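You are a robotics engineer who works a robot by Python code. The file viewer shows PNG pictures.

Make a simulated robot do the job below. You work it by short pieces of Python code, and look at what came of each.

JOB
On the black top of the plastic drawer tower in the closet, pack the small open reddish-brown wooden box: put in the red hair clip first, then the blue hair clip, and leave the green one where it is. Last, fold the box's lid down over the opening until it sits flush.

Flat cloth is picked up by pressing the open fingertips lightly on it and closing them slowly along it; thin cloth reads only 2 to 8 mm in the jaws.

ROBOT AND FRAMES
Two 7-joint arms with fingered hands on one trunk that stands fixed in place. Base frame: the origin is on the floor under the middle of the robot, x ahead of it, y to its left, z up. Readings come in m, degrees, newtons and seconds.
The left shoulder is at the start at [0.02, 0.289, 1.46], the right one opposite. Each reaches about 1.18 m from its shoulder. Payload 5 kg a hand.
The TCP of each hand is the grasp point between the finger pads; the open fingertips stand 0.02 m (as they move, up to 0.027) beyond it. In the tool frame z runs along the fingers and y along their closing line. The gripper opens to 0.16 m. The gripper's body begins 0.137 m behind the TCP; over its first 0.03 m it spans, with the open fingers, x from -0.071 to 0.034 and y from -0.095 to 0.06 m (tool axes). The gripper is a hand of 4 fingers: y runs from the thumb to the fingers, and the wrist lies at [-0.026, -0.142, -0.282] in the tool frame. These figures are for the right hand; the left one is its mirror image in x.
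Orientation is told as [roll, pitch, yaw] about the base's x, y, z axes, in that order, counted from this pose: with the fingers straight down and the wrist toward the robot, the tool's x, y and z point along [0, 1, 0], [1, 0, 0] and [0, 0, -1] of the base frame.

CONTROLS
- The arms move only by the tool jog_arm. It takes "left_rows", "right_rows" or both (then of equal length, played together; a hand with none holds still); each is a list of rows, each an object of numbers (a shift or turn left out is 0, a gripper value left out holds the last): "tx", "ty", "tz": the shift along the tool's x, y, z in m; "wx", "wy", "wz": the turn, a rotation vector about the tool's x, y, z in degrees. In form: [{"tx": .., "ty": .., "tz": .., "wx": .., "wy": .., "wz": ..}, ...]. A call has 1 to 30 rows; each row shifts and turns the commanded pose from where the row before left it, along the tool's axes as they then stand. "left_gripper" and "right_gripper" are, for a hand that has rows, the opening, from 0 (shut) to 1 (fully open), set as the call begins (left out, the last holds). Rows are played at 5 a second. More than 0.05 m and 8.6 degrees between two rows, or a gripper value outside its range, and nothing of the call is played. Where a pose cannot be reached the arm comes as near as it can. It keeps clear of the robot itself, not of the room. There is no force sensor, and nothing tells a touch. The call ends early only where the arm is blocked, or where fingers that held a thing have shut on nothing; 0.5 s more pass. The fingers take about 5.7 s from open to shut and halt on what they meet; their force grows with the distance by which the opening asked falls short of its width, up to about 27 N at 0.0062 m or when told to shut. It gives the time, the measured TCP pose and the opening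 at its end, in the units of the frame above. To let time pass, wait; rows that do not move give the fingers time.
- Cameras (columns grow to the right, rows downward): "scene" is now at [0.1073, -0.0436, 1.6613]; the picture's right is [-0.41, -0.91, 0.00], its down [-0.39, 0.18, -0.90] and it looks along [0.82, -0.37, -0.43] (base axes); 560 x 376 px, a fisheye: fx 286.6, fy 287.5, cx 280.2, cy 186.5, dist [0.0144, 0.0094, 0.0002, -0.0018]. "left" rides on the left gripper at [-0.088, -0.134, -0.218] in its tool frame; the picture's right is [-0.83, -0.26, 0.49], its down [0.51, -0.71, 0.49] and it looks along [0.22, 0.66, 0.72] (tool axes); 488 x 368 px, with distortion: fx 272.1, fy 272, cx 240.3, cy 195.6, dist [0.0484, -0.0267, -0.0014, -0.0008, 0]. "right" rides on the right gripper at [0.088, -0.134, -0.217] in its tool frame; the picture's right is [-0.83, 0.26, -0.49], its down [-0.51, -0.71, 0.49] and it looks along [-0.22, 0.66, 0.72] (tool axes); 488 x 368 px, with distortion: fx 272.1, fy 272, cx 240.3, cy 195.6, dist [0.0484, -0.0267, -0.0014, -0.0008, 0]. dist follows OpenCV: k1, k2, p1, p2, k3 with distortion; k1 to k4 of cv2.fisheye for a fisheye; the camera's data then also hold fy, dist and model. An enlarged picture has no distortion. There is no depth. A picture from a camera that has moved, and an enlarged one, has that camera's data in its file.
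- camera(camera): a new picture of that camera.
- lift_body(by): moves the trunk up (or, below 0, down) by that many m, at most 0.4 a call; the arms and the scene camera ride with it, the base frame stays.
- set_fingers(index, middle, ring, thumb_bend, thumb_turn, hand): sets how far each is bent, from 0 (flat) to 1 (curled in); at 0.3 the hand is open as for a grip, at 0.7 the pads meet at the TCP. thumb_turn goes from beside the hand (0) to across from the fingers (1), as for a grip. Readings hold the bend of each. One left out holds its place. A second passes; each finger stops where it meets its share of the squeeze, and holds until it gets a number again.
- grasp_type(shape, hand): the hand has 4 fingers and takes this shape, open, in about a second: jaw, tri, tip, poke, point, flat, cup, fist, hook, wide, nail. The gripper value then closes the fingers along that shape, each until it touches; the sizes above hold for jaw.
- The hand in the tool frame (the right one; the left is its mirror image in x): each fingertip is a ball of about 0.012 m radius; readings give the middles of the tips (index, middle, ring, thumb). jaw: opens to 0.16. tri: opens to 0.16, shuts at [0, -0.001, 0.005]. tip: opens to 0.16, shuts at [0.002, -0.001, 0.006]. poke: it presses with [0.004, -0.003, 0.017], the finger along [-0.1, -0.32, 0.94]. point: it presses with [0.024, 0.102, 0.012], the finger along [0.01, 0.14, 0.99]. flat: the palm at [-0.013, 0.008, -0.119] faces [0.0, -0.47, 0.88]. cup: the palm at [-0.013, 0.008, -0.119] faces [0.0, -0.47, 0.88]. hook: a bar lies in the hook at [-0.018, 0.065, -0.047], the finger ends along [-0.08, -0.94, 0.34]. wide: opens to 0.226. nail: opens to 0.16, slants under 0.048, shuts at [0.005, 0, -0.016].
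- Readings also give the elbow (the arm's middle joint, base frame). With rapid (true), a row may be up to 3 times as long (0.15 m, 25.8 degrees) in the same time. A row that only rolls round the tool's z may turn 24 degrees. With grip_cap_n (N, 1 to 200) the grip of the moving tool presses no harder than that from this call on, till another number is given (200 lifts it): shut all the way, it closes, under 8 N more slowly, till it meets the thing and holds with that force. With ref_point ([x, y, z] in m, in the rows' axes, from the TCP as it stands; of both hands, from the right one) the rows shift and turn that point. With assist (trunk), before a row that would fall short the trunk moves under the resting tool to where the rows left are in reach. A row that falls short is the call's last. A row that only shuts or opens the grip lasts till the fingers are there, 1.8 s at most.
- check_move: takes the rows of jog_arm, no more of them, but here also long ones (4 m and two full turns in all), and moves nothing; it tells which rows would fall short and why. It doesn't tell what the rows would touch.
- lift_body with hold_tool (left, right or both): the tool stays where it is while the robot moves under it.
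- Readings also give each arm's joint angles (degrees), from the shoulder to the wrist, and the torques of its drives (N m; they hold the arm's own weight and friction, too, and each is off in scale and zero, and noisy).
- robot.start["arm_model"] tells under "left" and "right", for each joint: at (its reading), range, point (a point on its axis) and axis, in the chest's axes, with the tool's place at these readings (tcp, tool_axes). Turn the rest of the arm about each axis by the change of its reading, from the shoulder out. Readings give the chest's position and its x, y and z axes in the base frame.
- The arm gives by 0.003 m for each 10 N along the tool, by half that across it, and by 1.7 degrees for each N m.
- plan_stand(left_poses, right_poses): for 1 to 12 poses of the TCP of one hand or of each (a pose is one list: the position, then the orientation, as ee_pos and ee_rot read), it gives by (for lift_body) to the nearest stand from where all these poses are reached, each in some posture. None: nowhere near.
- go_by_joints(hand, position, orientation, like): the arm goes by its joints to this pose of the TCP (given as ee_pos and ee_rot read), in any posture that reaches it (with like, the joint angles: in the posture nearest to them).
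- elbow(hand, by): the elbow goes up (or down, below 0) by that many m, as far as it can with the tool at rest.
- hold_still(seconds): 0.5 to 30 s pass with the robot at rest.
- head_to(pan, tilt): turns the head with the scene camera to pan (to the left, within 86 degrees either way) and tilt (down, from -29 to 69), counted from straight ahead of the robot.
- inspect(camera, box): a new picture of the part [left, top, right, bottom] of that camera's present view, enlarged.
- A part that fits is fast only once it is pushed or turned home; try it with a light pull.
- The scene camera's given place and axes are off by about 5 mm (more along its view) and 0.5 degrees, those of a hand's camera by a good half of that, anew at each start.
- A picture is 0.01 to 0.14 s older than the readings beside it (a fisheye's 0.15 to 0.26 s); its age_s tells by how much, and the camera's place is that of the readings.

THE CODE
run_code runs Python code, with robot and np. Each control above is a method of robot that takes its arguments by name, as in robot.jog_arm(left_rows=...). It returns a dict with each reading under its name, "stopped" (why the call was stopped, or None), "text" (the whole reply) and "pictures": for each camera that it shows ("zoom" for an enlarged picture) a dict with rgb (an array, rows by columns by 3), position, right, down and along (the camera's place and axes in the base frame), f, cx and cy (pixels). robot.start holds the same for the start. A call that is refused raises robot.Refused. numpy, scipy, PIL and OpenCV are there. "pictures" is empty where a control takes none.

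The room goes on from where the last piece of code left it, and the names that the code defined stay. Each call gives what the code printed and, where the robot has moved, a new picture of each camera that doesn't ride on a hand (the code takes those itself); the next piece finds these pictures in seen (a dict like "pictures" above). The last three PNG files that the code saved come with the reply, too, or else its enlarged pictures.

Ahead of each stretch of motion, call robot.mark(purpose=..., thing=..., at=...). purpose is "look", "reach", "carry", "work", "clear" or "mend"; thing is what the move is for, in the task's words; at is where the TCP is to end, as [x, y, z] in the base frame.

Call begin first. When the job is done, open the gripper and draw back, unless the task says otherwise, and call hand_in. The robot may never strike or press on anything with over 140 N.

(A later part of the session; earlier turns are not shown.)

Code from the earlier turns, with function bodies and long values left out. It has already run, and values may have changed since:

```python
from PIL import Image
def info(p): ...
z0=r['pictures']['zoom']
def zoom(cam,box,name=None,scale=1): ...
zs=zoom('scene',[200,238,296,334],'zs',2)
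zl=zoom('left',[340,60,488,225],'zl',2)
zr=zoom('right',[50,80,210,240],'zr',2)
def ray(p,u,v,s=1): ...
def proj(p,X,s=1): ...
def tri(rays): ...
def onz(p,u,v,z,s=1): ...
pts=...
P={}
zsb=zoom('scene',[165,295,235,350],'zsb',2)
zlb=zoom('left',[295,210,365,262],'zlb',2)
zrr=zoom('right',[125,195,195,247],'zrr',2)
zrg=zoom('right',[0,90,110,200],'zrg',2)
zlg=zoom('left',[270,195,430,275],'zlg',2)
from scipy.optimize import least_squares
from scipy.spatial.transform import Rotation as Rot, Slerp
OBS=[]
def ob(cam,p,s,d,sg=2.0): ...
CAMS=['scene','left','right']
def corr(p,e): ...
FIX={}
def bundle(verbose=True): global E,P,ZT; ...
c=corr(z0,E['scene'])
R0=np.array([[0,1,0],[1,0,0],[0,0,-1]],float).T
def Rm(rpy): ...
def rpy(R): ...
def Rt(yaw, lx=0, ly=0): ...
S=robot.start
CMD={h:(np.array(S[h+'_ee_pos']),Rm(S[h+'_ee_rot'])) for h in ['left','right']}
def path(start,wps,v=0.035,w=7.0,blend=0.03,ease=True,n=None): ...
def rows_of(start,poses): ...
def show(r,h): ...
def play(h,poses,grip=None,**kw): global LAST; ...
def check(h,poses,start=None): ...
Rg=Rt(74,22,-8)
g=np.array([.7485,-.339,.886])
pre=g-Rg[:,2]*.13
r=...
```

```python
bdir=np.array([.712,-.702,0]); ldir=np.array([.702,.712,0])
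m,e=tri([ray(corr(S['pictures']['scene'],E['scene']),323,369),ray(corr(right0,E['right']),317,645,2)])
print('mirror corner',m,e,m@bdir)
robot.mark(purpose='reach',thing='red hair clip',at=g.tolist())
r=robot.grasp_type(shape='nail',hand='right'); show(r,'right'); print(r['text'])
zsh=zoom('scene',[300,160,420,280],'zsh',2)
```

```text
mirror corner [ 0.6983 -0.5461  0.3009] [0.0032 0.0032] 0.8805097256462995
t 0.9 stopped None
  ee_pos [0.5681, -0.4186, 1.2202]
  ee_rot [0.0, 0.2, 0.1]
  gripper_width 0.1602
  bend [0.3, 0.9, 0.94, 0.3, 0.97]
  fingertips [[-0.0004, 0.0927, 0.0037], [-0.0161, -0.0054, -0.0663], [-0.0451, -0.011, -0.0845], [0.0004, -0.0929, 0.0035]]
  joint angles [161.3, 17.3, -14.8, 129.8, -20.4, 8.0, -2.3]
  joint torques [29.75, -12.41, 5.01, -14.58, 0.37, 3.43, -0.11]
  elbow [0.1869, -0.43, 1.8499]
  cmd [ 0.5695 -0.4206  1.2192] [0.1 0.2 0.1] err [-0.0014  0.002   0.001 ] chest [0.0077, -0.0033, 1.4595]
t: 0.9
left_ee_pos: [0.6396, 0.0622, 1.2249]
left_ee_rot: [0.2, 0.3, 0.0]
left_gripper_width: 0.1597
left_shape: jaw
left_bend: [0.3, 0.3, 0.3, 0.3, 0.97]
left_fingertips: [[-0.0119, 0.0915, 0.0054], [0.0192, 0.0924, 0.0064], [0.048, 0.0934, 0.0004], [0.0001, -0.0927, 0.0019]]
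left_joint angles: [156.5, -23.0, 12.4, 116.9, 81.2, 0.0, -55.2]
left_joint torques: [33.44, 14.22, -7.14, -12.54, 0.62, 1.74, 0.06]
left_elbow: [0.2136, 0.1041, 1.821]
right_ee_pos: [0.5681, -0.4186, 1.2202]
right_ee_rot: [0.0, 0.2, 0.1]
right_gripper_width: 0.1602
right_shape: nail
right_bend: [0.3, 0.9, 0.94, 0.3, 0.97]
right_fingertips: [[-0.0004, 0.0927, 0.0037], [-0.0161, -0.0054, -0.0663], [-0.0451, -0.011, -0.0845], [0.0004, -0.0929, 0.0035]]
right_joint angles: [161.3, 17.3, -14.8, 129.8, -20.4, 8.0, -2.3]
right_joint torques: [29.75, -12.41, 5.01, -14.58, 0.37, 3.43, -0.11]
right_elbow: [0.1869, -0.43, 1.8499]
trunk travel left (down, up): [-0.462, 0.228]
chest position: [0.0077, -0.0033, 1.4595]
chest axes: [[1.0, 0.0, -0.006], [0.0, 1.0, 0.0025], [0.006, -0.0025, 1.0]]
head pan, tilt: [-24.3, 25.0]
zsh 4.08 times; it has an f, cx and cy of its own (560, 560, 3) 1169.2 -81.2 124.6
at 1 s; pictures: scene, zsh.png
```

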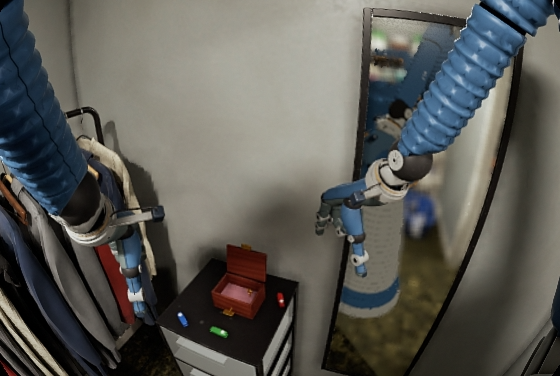

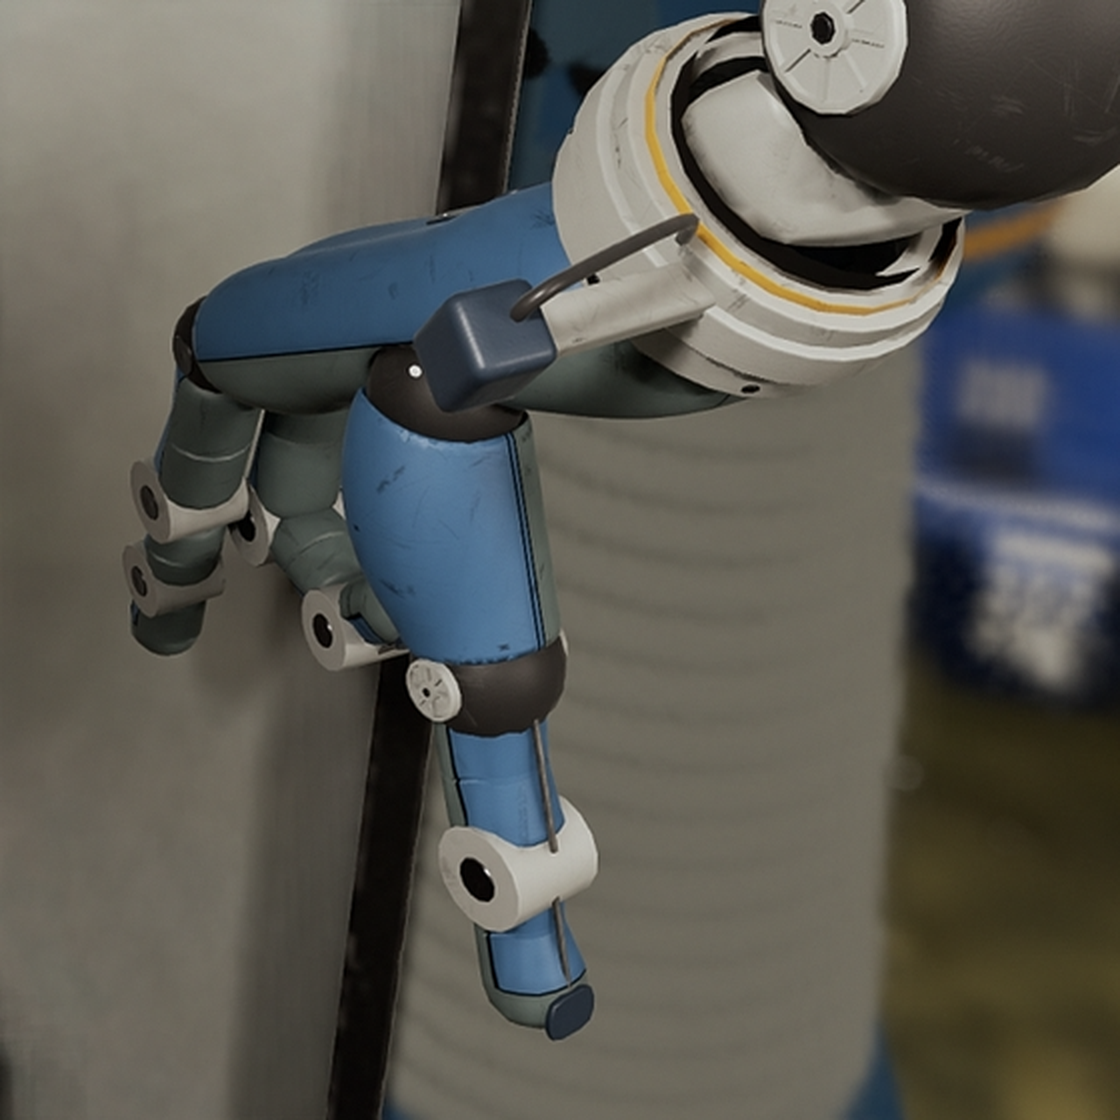

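```python
pre=g-Rg[:,2]*.115
poses=path(CMD['right'],[(pre-Rg[:,2]*.05,Rg),(pre,Rg)],n=22)
r=play('right',poses,grip=0.2)
p=robot.camera(camera='right')['pictures']['right']; right1=p
Image.fromarray(p['rgb']).resize((976,736),Image.LANCZOS).save('right1.png')
sc=robot.camera(camera='scene')['pictures']['scene']
uv=proj(sc,CMD['right'][0]-Rg[:,2]*.04)[0]; print(uv)
zsh=zoom('scene',[int(uv[0]-55),int(uv[1]-50),int(uv[0]+55),int(uv[1]+60)],'zsh',2)
```

```text
t 6.5 stopped None
  ee_pos [0.7002, -0.342, 0.9948]
  ee_rot [-22.5, -7.4, 76.9]
  gripper_width 0.0329
  bend [0.71, 0.93, 0.95, 0.44, 1.0]
  fingertips [[0.0053, 0.0277, -0.0146], [-0.0162, -0.006, -0.0729], [-0.0453, -0.0112, -0.0869], [0.0029, -0.0302, -0.0167]]
  joint angles [91.5, 62.2, 60.0, 96.8, -48.0, -18.9, -85.8]
  joint torques [40.18, -1.36, 24.85, -0.26, 1.6, 1.94, -0.03]
  elbow [0.2531, -0.6685, 1.4505]
  cmd [ 0.7031 -0.3426  0.9916] [-22.1953  -7.4141  77.0137] err [-0.0029  0.0006  0.0032] chest [0.0111, -0.0049, 1.4586]
[291.4245 280.8563]
zsh 4.37 times; it has an f, cx and cy of its own (560, 560, 3) 1253.4 225.8 -191.2
at 7 s; pictures: scene, right1.png, zsh.png
```

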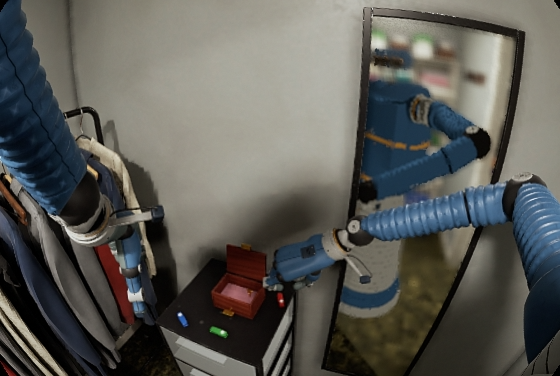

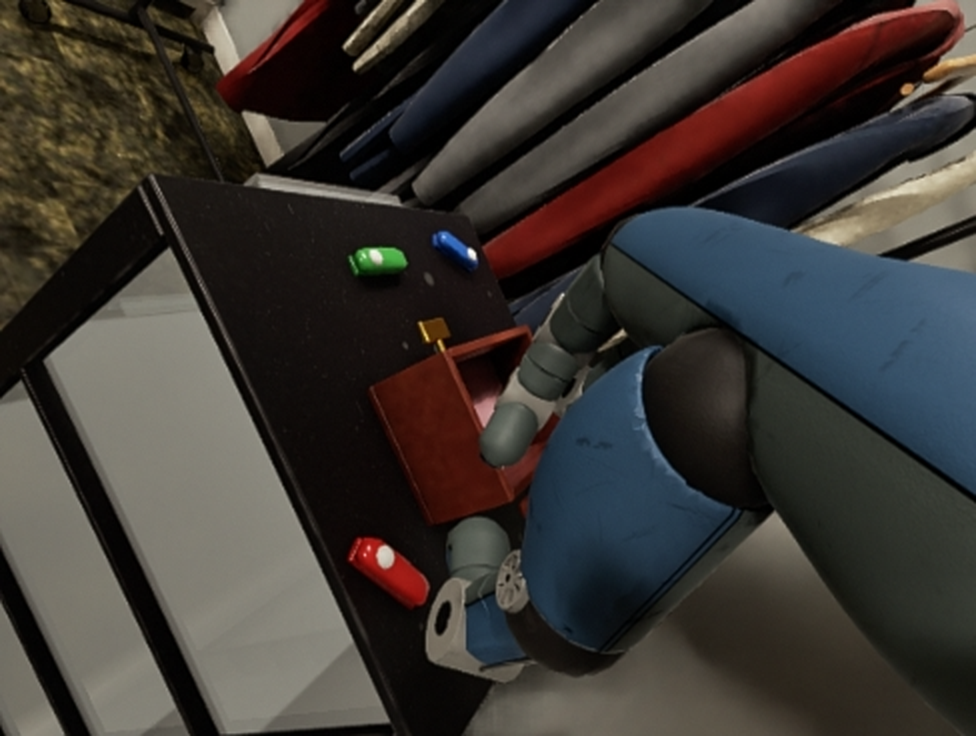

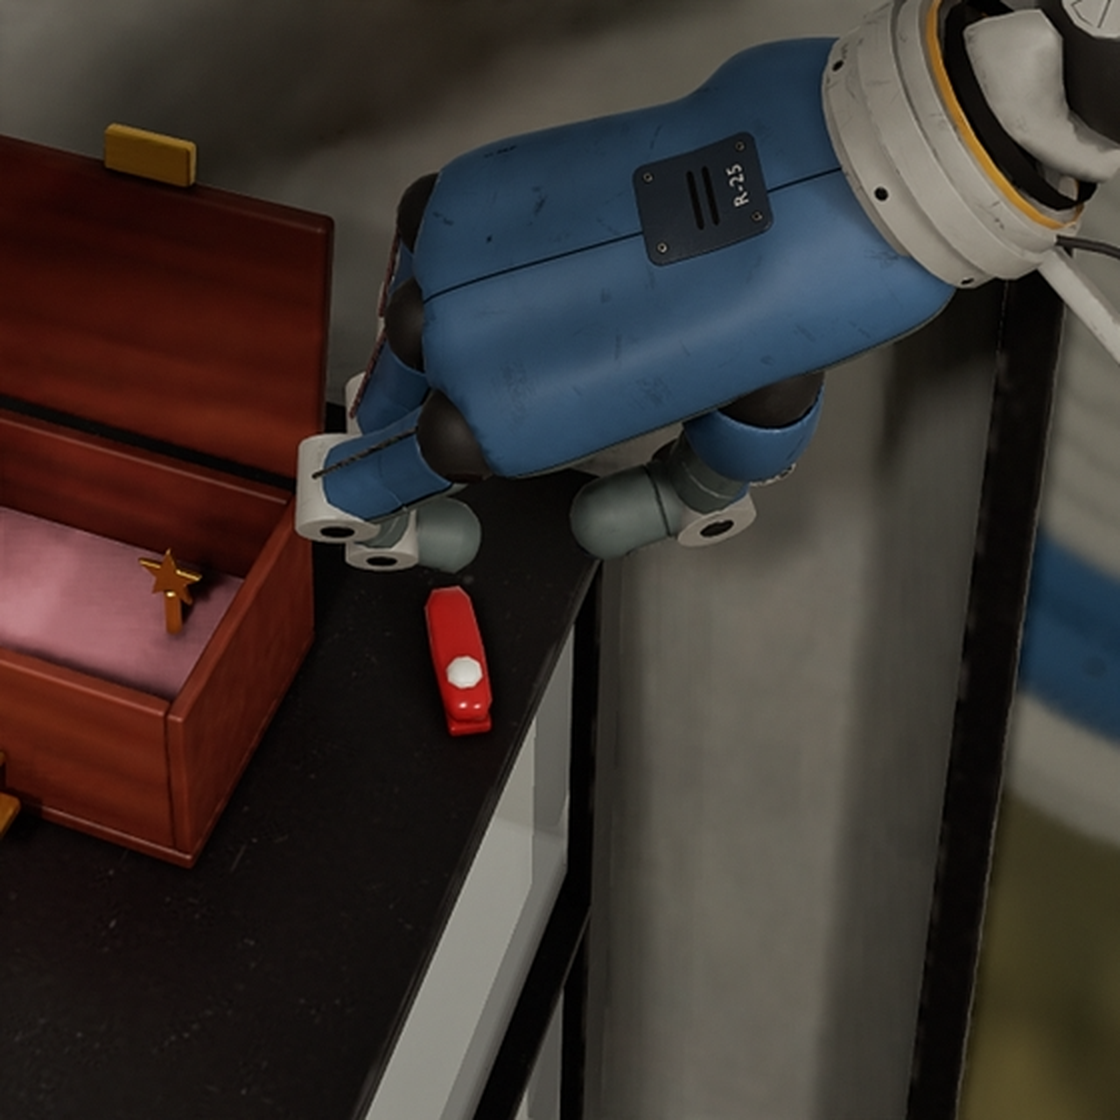

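```python
zsh1=zsh
za=zoom('right',[160,190,290,340],'za',2)
zb=zoom('right',[160,105,280,205],'zb',2)
p=robot.camera(camera='left')['pictures']['left']; left1=p
Image.fromarray(p['rgb']).resize((976,736),Image.LANCZOS).save('left1.png')
r=robot.camera(camera='right'); print(r['text']); print(za['position'],right1['position'])
```

```text
za 2.50 times; it has an f, cx and cy of its own (372, 488, 3) 681.2 281.9 14.0
zb 3.74 times; it has an f, cx and cy of its own (372, 488, 3) 1018.7 319.3 337.0
taken
[ 0.5067 -0.4541  1.1419] [ 0.5067 -0.4541  1.1419]
at 7 s; pictures: za.png, zb.png, left1.png
```

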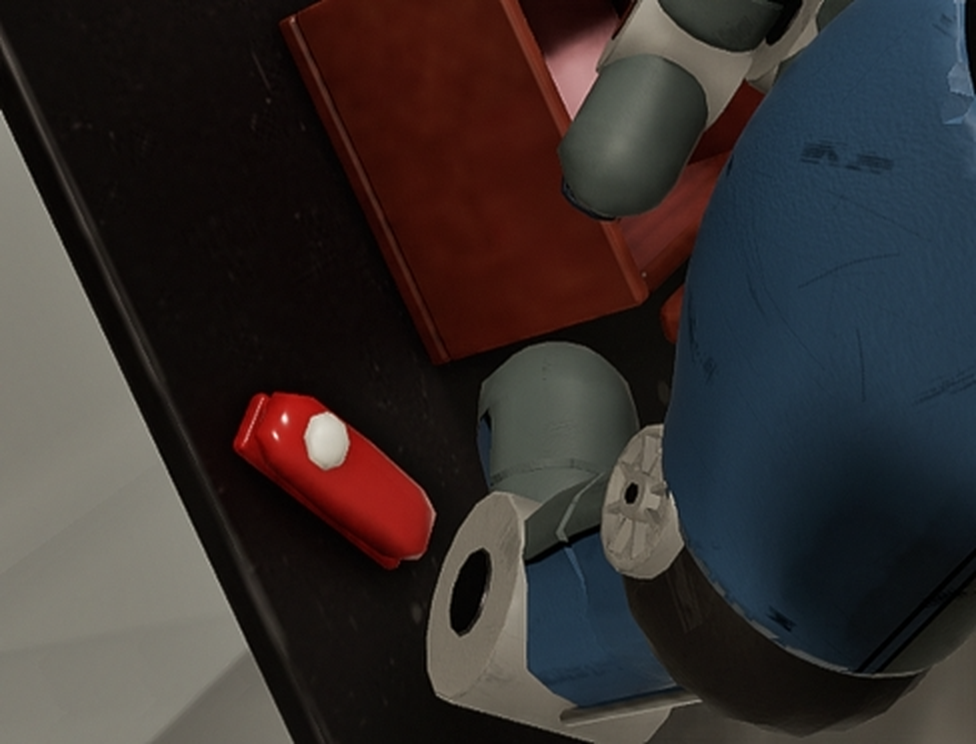

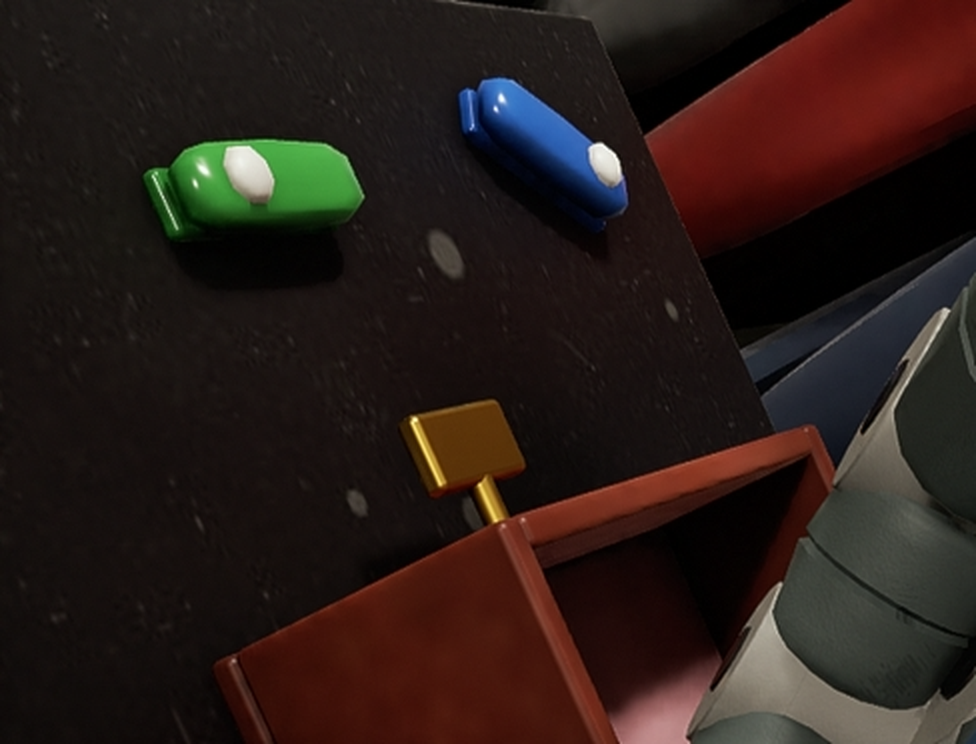

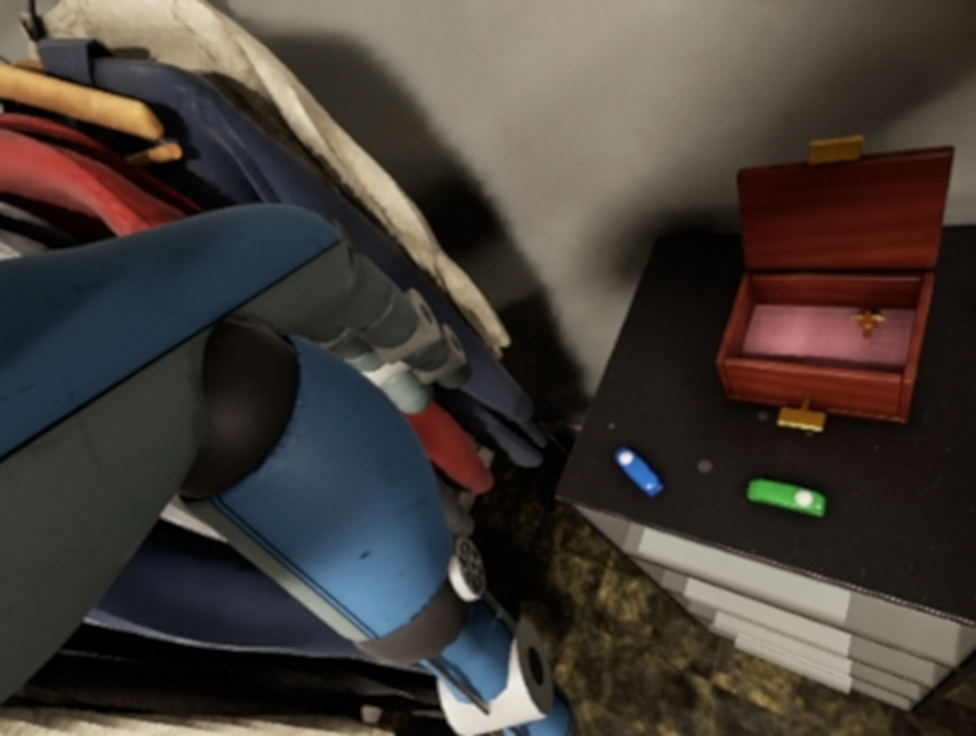

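```python
ob('right',zb,2,{'greengem':(248,175),'bluegem':(604,164),'T_big':(446,254),'T_blue':(671,310),'T_s1':(357,503)},2)
ob('right',zb,2,{'rimFR':(502,525),'rimFL':(812,427),'botFR':(216,664),'keyFL':(495,401),'keyFR':(403,423),'T_cFL':(590,17)},5)
ob('right',za,2,{'redgem':(326,440)},2); ob('right',za,2,{'rimBR':(647,297),'T_red':(331,612)},5)
ob('scene',zsh1,2,{'redgem':(464,672),'T_red':(467,580),'star':(169,578),'starbase':(174,630),'botFR':(193,866),'rimFR':(184,718)},2.5)
T1=(np.array(LAST['right_ee_pos']),Rm(LAST['right_ee_rot'])); ft=np.array(LAST['right_fingertips'])
FIX['idx1']=T1[0]+T1[1]@ft[0]; FIX['th1']=T1[0]+T1[1]@ft[3]
print('proj idx',proj(corr(za,E['right']),FIX['idx1'],2),proj(corr(zsh1,E['scene']),FIX['idx1'],2),'th',proj(corr(za,E['right']),FIX['th1'],2),proj(corr(zsh1,E['scene']),FIX['th1'],2))
ob('right',za,2,{'thIP1':(470,591)},3); ob('scene',zsh1,2,{'thIP1':(717,527)},2)
bundle()
print('proj idx',proj(corr(za,E['right']),FIX['idx1'],2),proj(corr(zsh1,E['scene']),FIX['idx1'],2),'th',proj(corr(za,E['right']),FIX['th1'],2),proj(corr(zsh1,E['scene']),FIX['th1'],2))
tool=lambda X,T:(X-T[0])@T[1]
cs=corr(zsh1,E['scene']); ca=corr(za,E['right']); cb=corr(zb,E['right'])
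print('thIP',tool(P['thIP1'],T1))
for n,a,b in [('thMCP',ray(cs,778,470,2),ray(ca,631,493,2)),('PIP',ray(cs,331,531,2),ray(cb,884,395,2)),('DIP',ray(cs,381,561,2),ray(cb,731,657,2))]:
    X,e=tri([a,b]); print(n,tool(X,T1),e)
def onx(c,u,v,x,T,s=2):
    o,d=ray(c,u,v,s); o=tool(o,T); d=d@T[1]; return o+d*(x-o[0])/d[0]
print('MCP',onx(cs,450,435,.012,T1),onx(cs,450,435,.016,T1),onx(cs,450,435,.02,T1))
print('cam in tool',tool(za['position'],T1))
```

```text
proj idx [[621.3284 162.1366]] [[456.7787 544.2484]] th [[559.6184 429.7532]] [[619.5918 526.206 ]]
rms 1.0931386735749165 max 14.946221390483572 ZT 0.8764563421622076 0.0028469828860135204 rim 0.9535152319787631
{'scene': array([ 0.0011, -0.0058,  0.0059, -0.0036,  0.0031, -0.0019]), 'left': array([-0.0001,  0.003 ,  0.0023, -0.0038,  0.0012,  0.0023]), 'right': array([ 0.0024,  0.0004,  0.0019, -0.0042, -0.0024, -0.0072])}
T_big [ 0.7584 -0.0537  0.8767] [0.0014 0.0019 0.0028]
T_blue [0.855  0.009  0.8766] [0.0018 0.0022 0.0029]
T_cBL [ 1.0826 -0.1703  0.8764] [0.0036 0.0026 0.0029]
T_cBR [ 0.8099 -0.4466  0.8765] [0.0024 0.002  0.0029]
T_cFL [0.8081 0.1049 0.8764] [0.002  0.0028 0.0029]
T_red [ 0.7886 -0.364   0.8758] [0.0015 0.0013 0.0029]
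T_s1 [ 0.7407 -0.152   0.8768] [0.0013 0.0016 0.0028]
bluegem [0.8    0.0111 0.8935] [0.0016 0.0022 0.0029]
botFR [ 0.7075 -0.2191  0.8809] [0.0014 0.0015 0.003 ]
floorBL [ 0.882  -0.1905  0.9054] [0.0038 0.0019 0.0047]
greengem [ 0.6826 -0.1083  0.8935] [0.0012 0.0017 0.0027]
keyFL [ 0.7497 -0.1301  0.9078] [0.0017 0.0018 0.0029]
keyFR [ 0.7251 -0.1554  0.9063] [0.0015 0.0017 0.0029]
lidTL [ 0.9062 -0.2076  1.0632] [0.0036 0.0018 0.0035]
lidTR [ 0.8053 -0.314   1.061 ] [0.0026 0.0018 0.0032]
redgem [ 0.7338 -0.3371  0.8949] [0.0014 0.0012 0.003 ]
rimBL [ 0.8901 -0.19    0.9533] [0.0024 0.0019 0.0028]
rimBR [ 0.785  -0.2949  0.954 ] [0.0018 0.0015 0.0027]
rimFL [ 0.8129 -0.1136  0.9531] [0.0019 0.0019 0.0027]
rimFR [ 0.708  -0.2192  0.9536] [0.0014 0.0015 0.0026]
star [ 0.7854 -0.2392  0.9355] [0.0026 0.0017 0.0038]
starbase [ 0.7861 -0.24    0.9079] [0.0027 0.0017 0.004 ]
thIP1 [ 0.6658 -0.4014  1.0054] [0.0017 0.0012 0.0026]
proj idx [[616.9301 155.4048]] [[452.1377 533.5791]] th [[551.9625 424.2651]] [[614.2049 516.0278]]
thIP [ 0.0113 -0.0638 -0.0252]
thMCP [ 0.0183 -0.0669 -0.0833] [0.0005 0.0005]
PIP [ 0.0185  0.0777 -0.0544] [0.0001 0.0001]
DIP [ 0.0153  0.0549 -0.0206] [0.0004 0.0004]
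MCP [ 0.012   0.0479 -0.1076] [ 0.016   0.0502 -0.1164] [ 0.02    0.0525 -0.1253]
cam in tool [ 0.0873 -0.1328 -0.2154]
at 7 s; pictures: none, as the robot has not moved
```

```python
OBS[:]=[o for o in OBS if not (o[1] is za and o[2]=='T_red')]
bundle()
print(proj(corr(za,E['right']),P['T_red'],2))
print('proj idx',proj(corr(za,E['right']),FIX['idx1'],2),proj(corr(zsh1,E['scene']),FIX['idx1'],2),'th',proj(corr(za,E['right']),FIX['th1'],2),proj(corr(zsh1,E['scene']),FIX['th1'],2))
cs=corr(zsh1,E['scene']); ca=corr(za,E['right']); cb=corr(zb,E['right'])
print('thIP',tool(P['thIP1'],T1))
for n,a,b in [('thMCP',ray(cs,778,470,2),ray(ca,631,493,2)),('PIP',ray(cs,331,531,2),ray(cb,884,395,2)),('DIP',ray(cs,381,561,2),ray(cb,731,657,2))]:
    X,e=tri([a,b]); print(n,tool(X,T1),e)
zc=zoom('right',[165,258,225,312],'zc',2)
zd=zoom('right',[170,110,245,145],'zd',2)
```

```text
rms 0.3077753497888606 max 1.1638897566807032 ZT 0.8798327597965371 0.0028657136973670133 rim 0.9552414254611103
{'scene': array([ 0.002 , -0.0024,  0.0054,  0.0015,  0.0034,  0.0005]), 'left': array([-0.0002,  0.0022,  0.0014, -0.0015,  0.0011,  0.0028]), 'right': array([ 0.0024,  0.0017,  0.0009, -0.0016,  0.0003, -0.0029])}
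T_big [ 0.7588 -0.0548  0.8799] [0.0014 0.002  0.0029]
T_blue [0.8554 0.0077 0.88  ] [0.0018 0.0023 0.0029]
T_cBL [ 1.0831 -0.1717  0.8798] [0.0036 0.0026 0.0029]
T_cBR [ 0.8096 -0.4467  0.8799] [0.0024 0.002  0.0029]
T_cFL [0.8086 0.1033 0.8798] [0.0021 0.0028 0.0029]
T_red [ 0.7892 -0.3642  0.8798] [0.0015 0.0013 0.0029]
T_s1 [ 0.741  -0.1529  0.8797] [0.0013 0.0017 0.0028]
bluegem [0.8005 0.0098 0.8967] [0.0016 0.0023 0.0029]
botFR [ 0.708  -0.2197  0.883 ] [0.0014 0.0016 0.003 ]
floorBL [ 0.8821 -0.1914  0.9087] [0.0038 0.002  0.0047]
greengem [ 0.6832 -0.1091  0.896 ] [0.0012 0.0018 0.0027]
keyFL [ 0.7503 -0.131   0.9101] [0.0017 0.0019 0.003 ]
keyFR [ 0.7257 -0.1562  0.9085] [0.0015 0.0018 0.0029]
lidTL [ 0.9061 -0.2086  1.0657] [0.0036 0.0018 0.0035]
lidTR [ 0.8051 -0.3148  1.0631] [0.0026 0.0018 0.0032]
redgem [ 0.7346 -0.3377  0.896 ] [0.0015 0.0012 0.003 ]
rimBL [ 0.8911 -0.1911  0.9552] [0.0024 0.0019 0.0028]
rimBR [ 0.7855 -0.2958  0.9556] [0.0018 0.0015 0.0027]
rimFL [ 0.8137 -0.1145  0.955 ] [0.0019 0.0019 0.0027]
rimFR [ 0.7085 -0.2199  0.9552] [0.0014 0.0015 0.0026]
star [ 0.7856 -0.2398  0.938 ] [0.0027 0.0017 0.0038]
starbase [ 0.7862 -0.2406  0.9106] [0.0027 0.0017 0.004 ]
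thIP1 [ 0.6667 -0.4023  1.0051] [0.0017 0.0012 0.0027]
[[418.1332 611.9153]]
proj idx [[613.5528 151.3708]] [[450.9947 537.6266]] th [[549.9893 418.3469]] [[613.2641 519.7683]]
thIP [ 0.0104 -0.0645 -0.0246]
thMCP [ 0.0173 -0.0677 -0.0827] [0.0006 0.0006]
PIP [ 0.0175  0.0772 -0.0548] [0.0002 0.0002]
DIP [ 0.0143  0.0544 -0.021 ] [0.0003 0.0003]
zc 6.95 times; it has an f, cx and cy of its own (372, 488, 3) 1890.9 556.8 -431.8
zd 6.54 times; it has an f, cx and cy of its own (372, 488, 3) 1779.3 457.0 628.9
at 7 s; pictures: zc.png, zd.png
```

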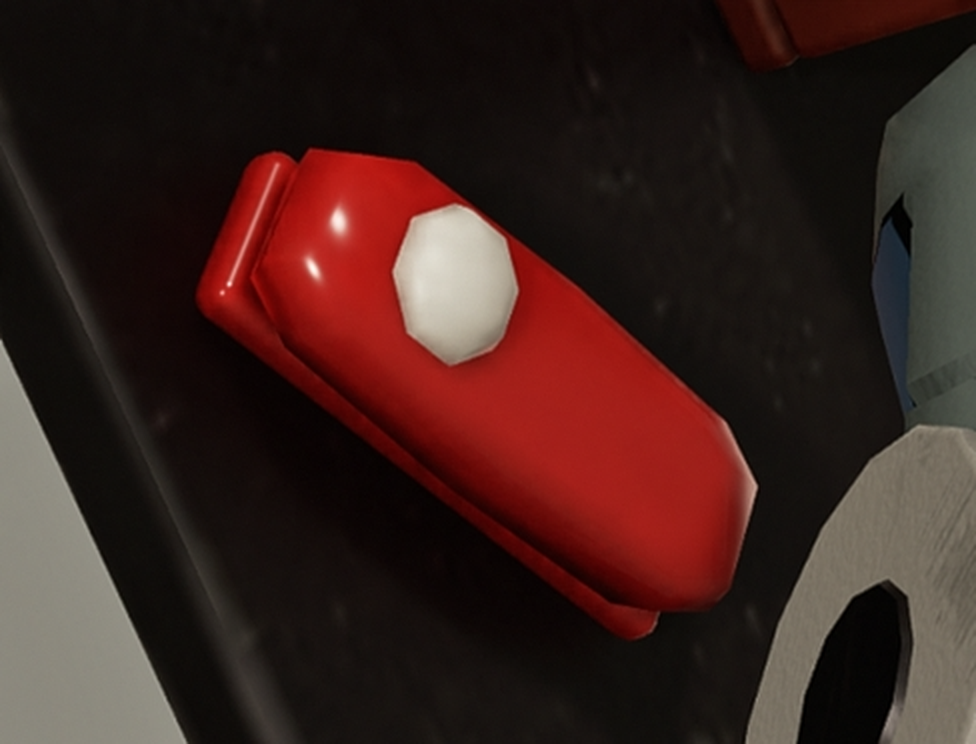

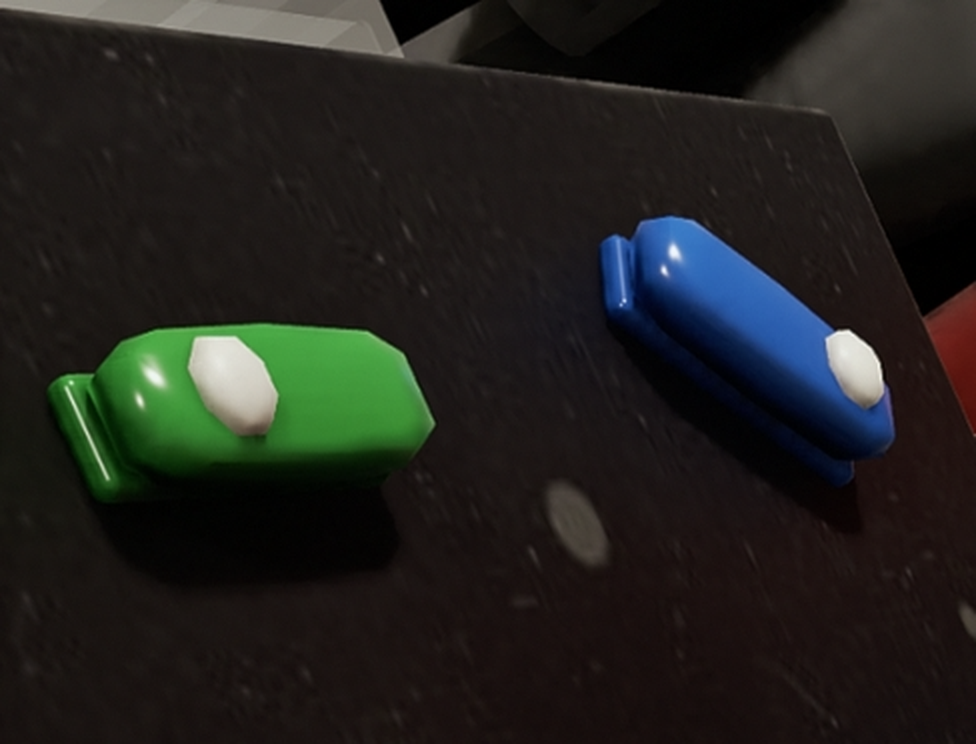

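```python
cc=corr(zc,E['right'])
a1=onz(cc,275,160,ZT+.003,2);a2=onz(cc,208,300,ZT+.002,2);a3=onz(cc,636,630,ZT+.001,2)
print(a1,a2,a3,'centre',(a1+a3)/2,'dir',np.degrees(np.arctan2(*(a3-a2)[1::-1])),np.linalg.norm(a3-a2),np.linalg.norm(a1-a2))
red=np.array([*((a1+a3)/2)[:2],ZT+.0145])
Rg=Rt(75,30,-2)
mid=np.array([.002,-.001,.006])
g=red-Rg@mid
pre2=g-Rg[:,2]*.095
print(g,pre2)
robot.mark(purpose='reach',thing='red hair clip',at=g.tolist())
r=robot.grasp_type(shape='tip',hand='right'); show(r,'right')
r=play('right',path(CMD['right'],[(pre2,Rg)],n=20),grip=0.21)
p=robot.camera(camera='right')['pictures']['right']; right2=p
Image.fromarray(p['rgb']).resize((976,736),Image.LANCZOS).save('right2.png')
zsh2=zoom('scene',[236,235,346,345],'zsh',2)
za2=zoom('right',[170,150,310,330],'za',2)
```

```text
[ 0.7231 -0.3275  0.8828] [ 0.7191 -0.3413  0.8818] [ 0.7767 -0.3556  0.8808] centre [ 0.7499 -0.3415  0.8818] dir -13.932284615886342 0.05942385916655056 0.014378247176658148
[ 0.7489 -0.3405  0.9006] [ 0.7022 -0.3314  0.9828]
t 7.4 stopped None
  ee_pos [0.7004, -0.3419, 0.9948]
  ee_rot [-22.5, -7.4, 76.9]
  gripper_width 0.1487
  bend [0.33, 0.93, 0.95, 0.31, 0.97]
  fingertips [[0.0006, 0.0869, 0.0051], [-0.0162, -0.006, -0.0729], [-0.0453, -0.0112, -0.0869], [0.0007, -0.0928, 0.0029]]
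  joint angles [91.5, 62.2, 60.1, 96.7, -47.9, -18.9, -85.8]
  joint torques [38.97, -1.03, 24.47, 0.46, 1.72, 2.03, -0.03]
  elbow [0.2555, -0.6715, 1.4476]
  cmd [ 0.7031 -0.3426  0.9916] [-22.1953  -7.4141  77.0137] err [-0.0027  0.0007  0.0032] chest [0.0112, -0.005, 1.4586]
t 12.4 stopped None
  ee_pos [0.7023, -0.332, 0.9849]
  ee_rot [-29.9, -1.9, 75.8]
  gripper_width 0.0336
  bend [0.61, 0.93, 0.95, 0.62, 1.0]
  fingertips [[0.0023, 0.0289, 0.0062], [-0.0162, -0.006, -0.0729], [-0.0453, -0.0112, -0.0869], [-0.0002, -0.0306, 0.0045]]
  joint angles [109.5, 51.7, 31.6, 103.8, -57.0, 2.3, -71.3]
  joint torques [39.9, -7.82, 20.74, -1.83, 0.37, 3.24, 0.05]
  elbow [0.3067, -0.6273, 1.5308]
  cmd [ 0.7022 -0.3314  0.9828] [-30.0151  -1.732   76.0003] err [ 0.0001 -0.0006  0.0021] chest [0.0113, -0.0045, 1.4586]
zsh 4.32 times; it has an f, cx and cy of its own (560, 560, 3) 1237.4 226.2 -210.9
za 2.08 times; it has an f, cx and cy of its own (372, 488, 3) 566.4 244.4 94.7
at 12 s; pictures: scene, right2.png, zsh.png, za.png
```

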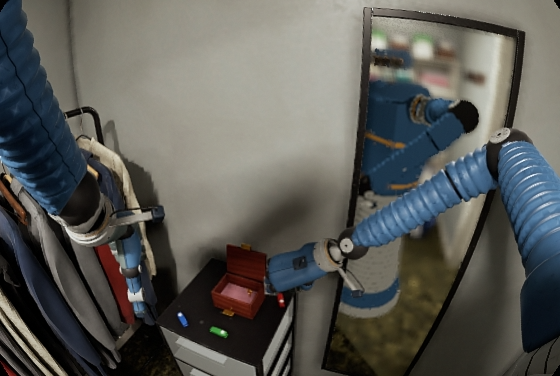

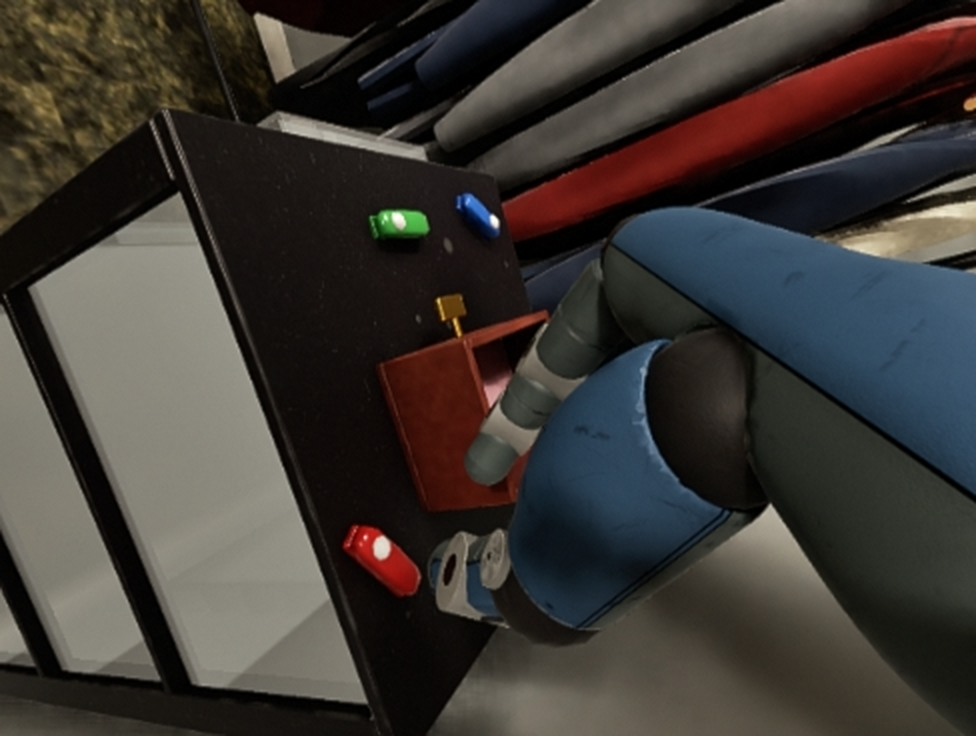

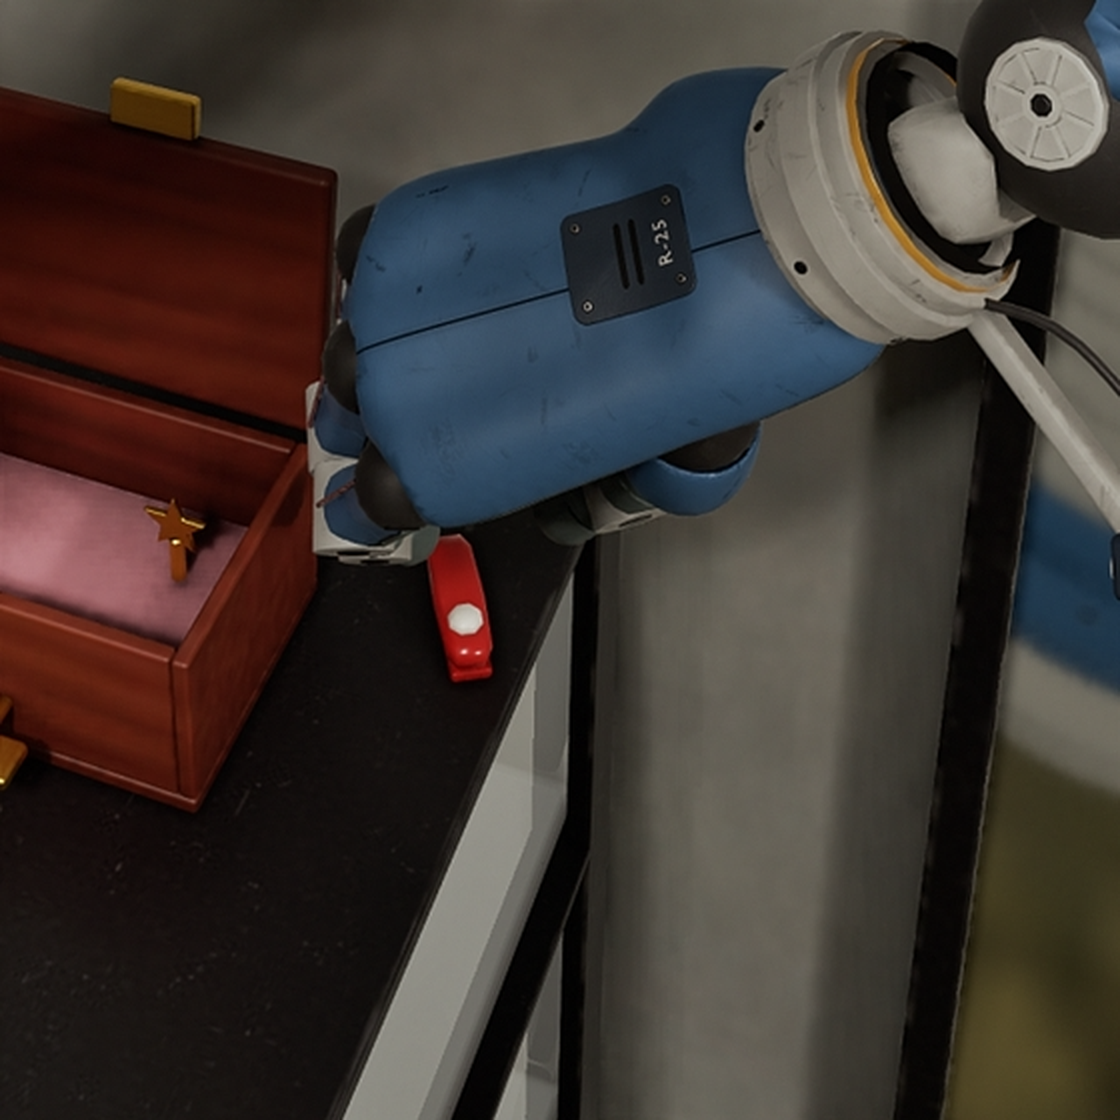

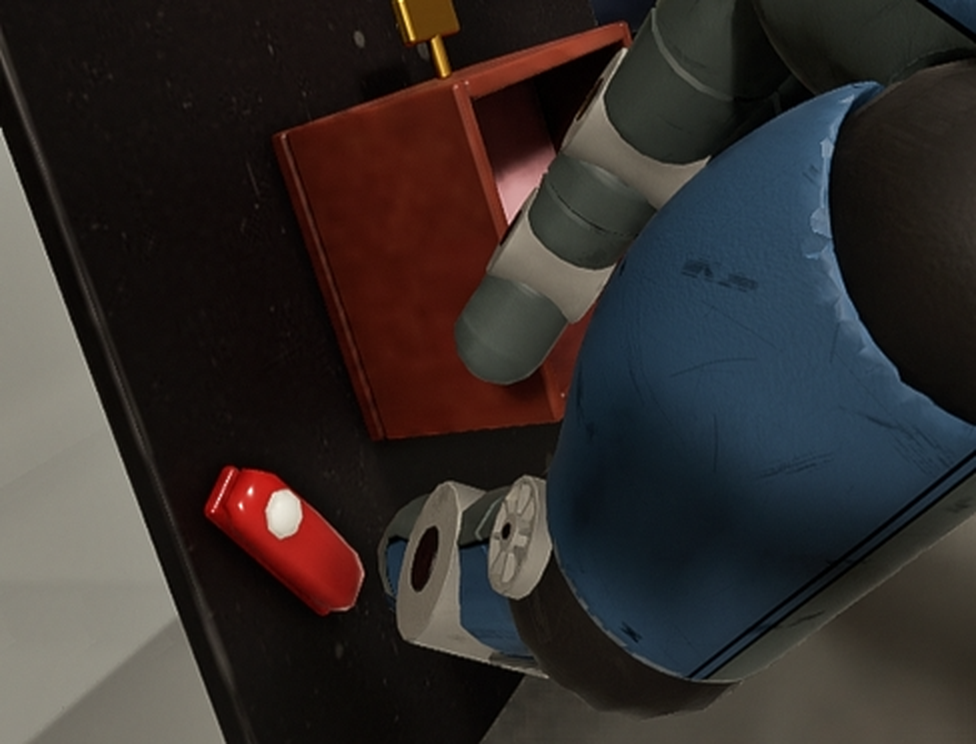

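```python
T2=(np.array(LAST['right_ee_pos']),Rm(LAST['right_ee_rot'])); ft2=np.array(LAST['right_fingertips'])
ob('right',za2,2,{'redgem':(283,513),'T_s1':(360,39)},1.5); ob('right',za2,2,{'botFR':(274,135),'rimFR':(454,83),'rimFL':(626,23)},4)
ob('scene',zsh2,2,{'redgem':(465,619),'star':(174,526),'starbase':(179,577),'botFR':(198,811),'rimFR':(189,665)},2.5)
FIX['idx2']=T2[0]+T2[1]@ft2[0]
print(proj(corr(za2,E['right']),FIX['idx2'],2))
ob('right',za2,2,{'idx2':(502,337)},3)
bundle()
cs=corr(zsh2,E['scene']); ca=corr(za2,E['right'])
for n,a,b in [('thIP',ray(cs,634,521,2),ray(ca,425,560,2)),('PIP',ray(cs,345,552,2),ray(ca,592,98,2)),('DIP',ray(cs,376,560,2),ray(ca,511,229,2))]:
    X,e=tri([a,b]); print(n,tool(X,T2),e)
print('thMCP',onx(ca,507,530,.016,T2))
print('mid PIP',onx(cs,335,385,-.030,T2),onx(cs,335,470,-.005,T2))
```

```text
[[495.0034 333.5462]]
rms 0.3092059913857649 max 1.1860732942715926 ZT 0.8788339603170464 0.0015872185370817634 rim 0.9543403252763665
{'scene': array([ 0.0017, -0.0017,  0.006 ,  0.0012,  0.0031,  0.0005]), 'left': array([-0.0001,  0.0026,  0.0022, -0.0019,  0.0009,  0.003 ]), 'right': array([ 0.0015,  0.0014,  0.0018, -0.0017, -0.0001, -0.0032])}
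T_big [ 0.7589 -0.0541  0.8789] [0.0013 0.0015 0.0016]
T_blue [0.8555 0.0083 0.8789] [0.0016 0.0018 0.0016]
T_cBL [ 1.0831 -0.1709  0.8788] [0.0034 0.0023 0.0017]
T_cBR [ 0.8097 -0.446   0.8789] [0.0023 0.0018 0.0017]
T_cFL [0.8087 0.104  0.8788] [0.0019 0.0023 0.0017]
T_red [ 0.7893 -0.3635  0.8788] [0.0014 0.001  0.0017]
T_s1 [ 0.7411 -0.1522  0.8788] [0.0011 0.0013 0.0015]
bluegem [0.8006 0.0104 0.8957] [0.0015 0.0018 0.0016]
botFR [ 0.708  -0.2191  0.8821] [0.0013 0.0012 0.0018]
floorBL [ 0.8821 -0.1907  0.9077] [0.0037 0.0016 0.0041]
greengem [ 0.6833 -0.1085  0.895 ] [0.0011 0.0013 0.0015]
keyFL [ 0.7504 -0.1304  0.9091] [0.0016 0.0015 0.0019]
keyFR [ 0.7258 -0.1555  0.9075] [0.0014 0.0014 0.0019]
lidTL [ 0.9061 -0.208   1.0648] [0.0035 0.0015 0.0029]
lidTR [ 0.8051 -0.3141  1.0623] [0.0025 0.0015 0.0026]
redgem [ 0.7349 -0.3371  0.8948] [0.0014 0.0008 0.0018]
rimBL [ 0.8911 -0.1904  0.9542] [0.0022 0.0016 0.0018]
rimBR [ 0.7856 -0.2951  0.9547] [0.0017 0.0012 0.0017]
rimFL [ 0.8139 -0.1139  0.9541] [0.0017 0.0016 0.0016]
rimFR [ 0.7084 -0.2192  0.9543] [0.0012 0.0011 0.0015]
star [ 0.7857 -0.2391  0.9371] [0.0026 0.0013 0.003 ]
starbase [ 0.7863 -0.24    0.9097] [0.0026 0.0014 0.0032]
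thIP1 [ 0.6667 -0.4017  1.0041] [0.0017 0.0009 0.0018]
thIP [ 0.0142 -0.0452 -0.0223] [0.0008 0.0008]
PIP [ 0.0202  0.0593 -0.0502] [0.0007 0.0007]
DIP [ 0.0154  0.0448 -0.0127] [0.0004 0.0004]
thMCP [ 0.016  -0.0519 -0.0611]
mid PIP [-0.03    0.0581 -0.0636] [-0.005  0.06  -0.053]
at 12 s; pictures: none, as the robot has not moved
```

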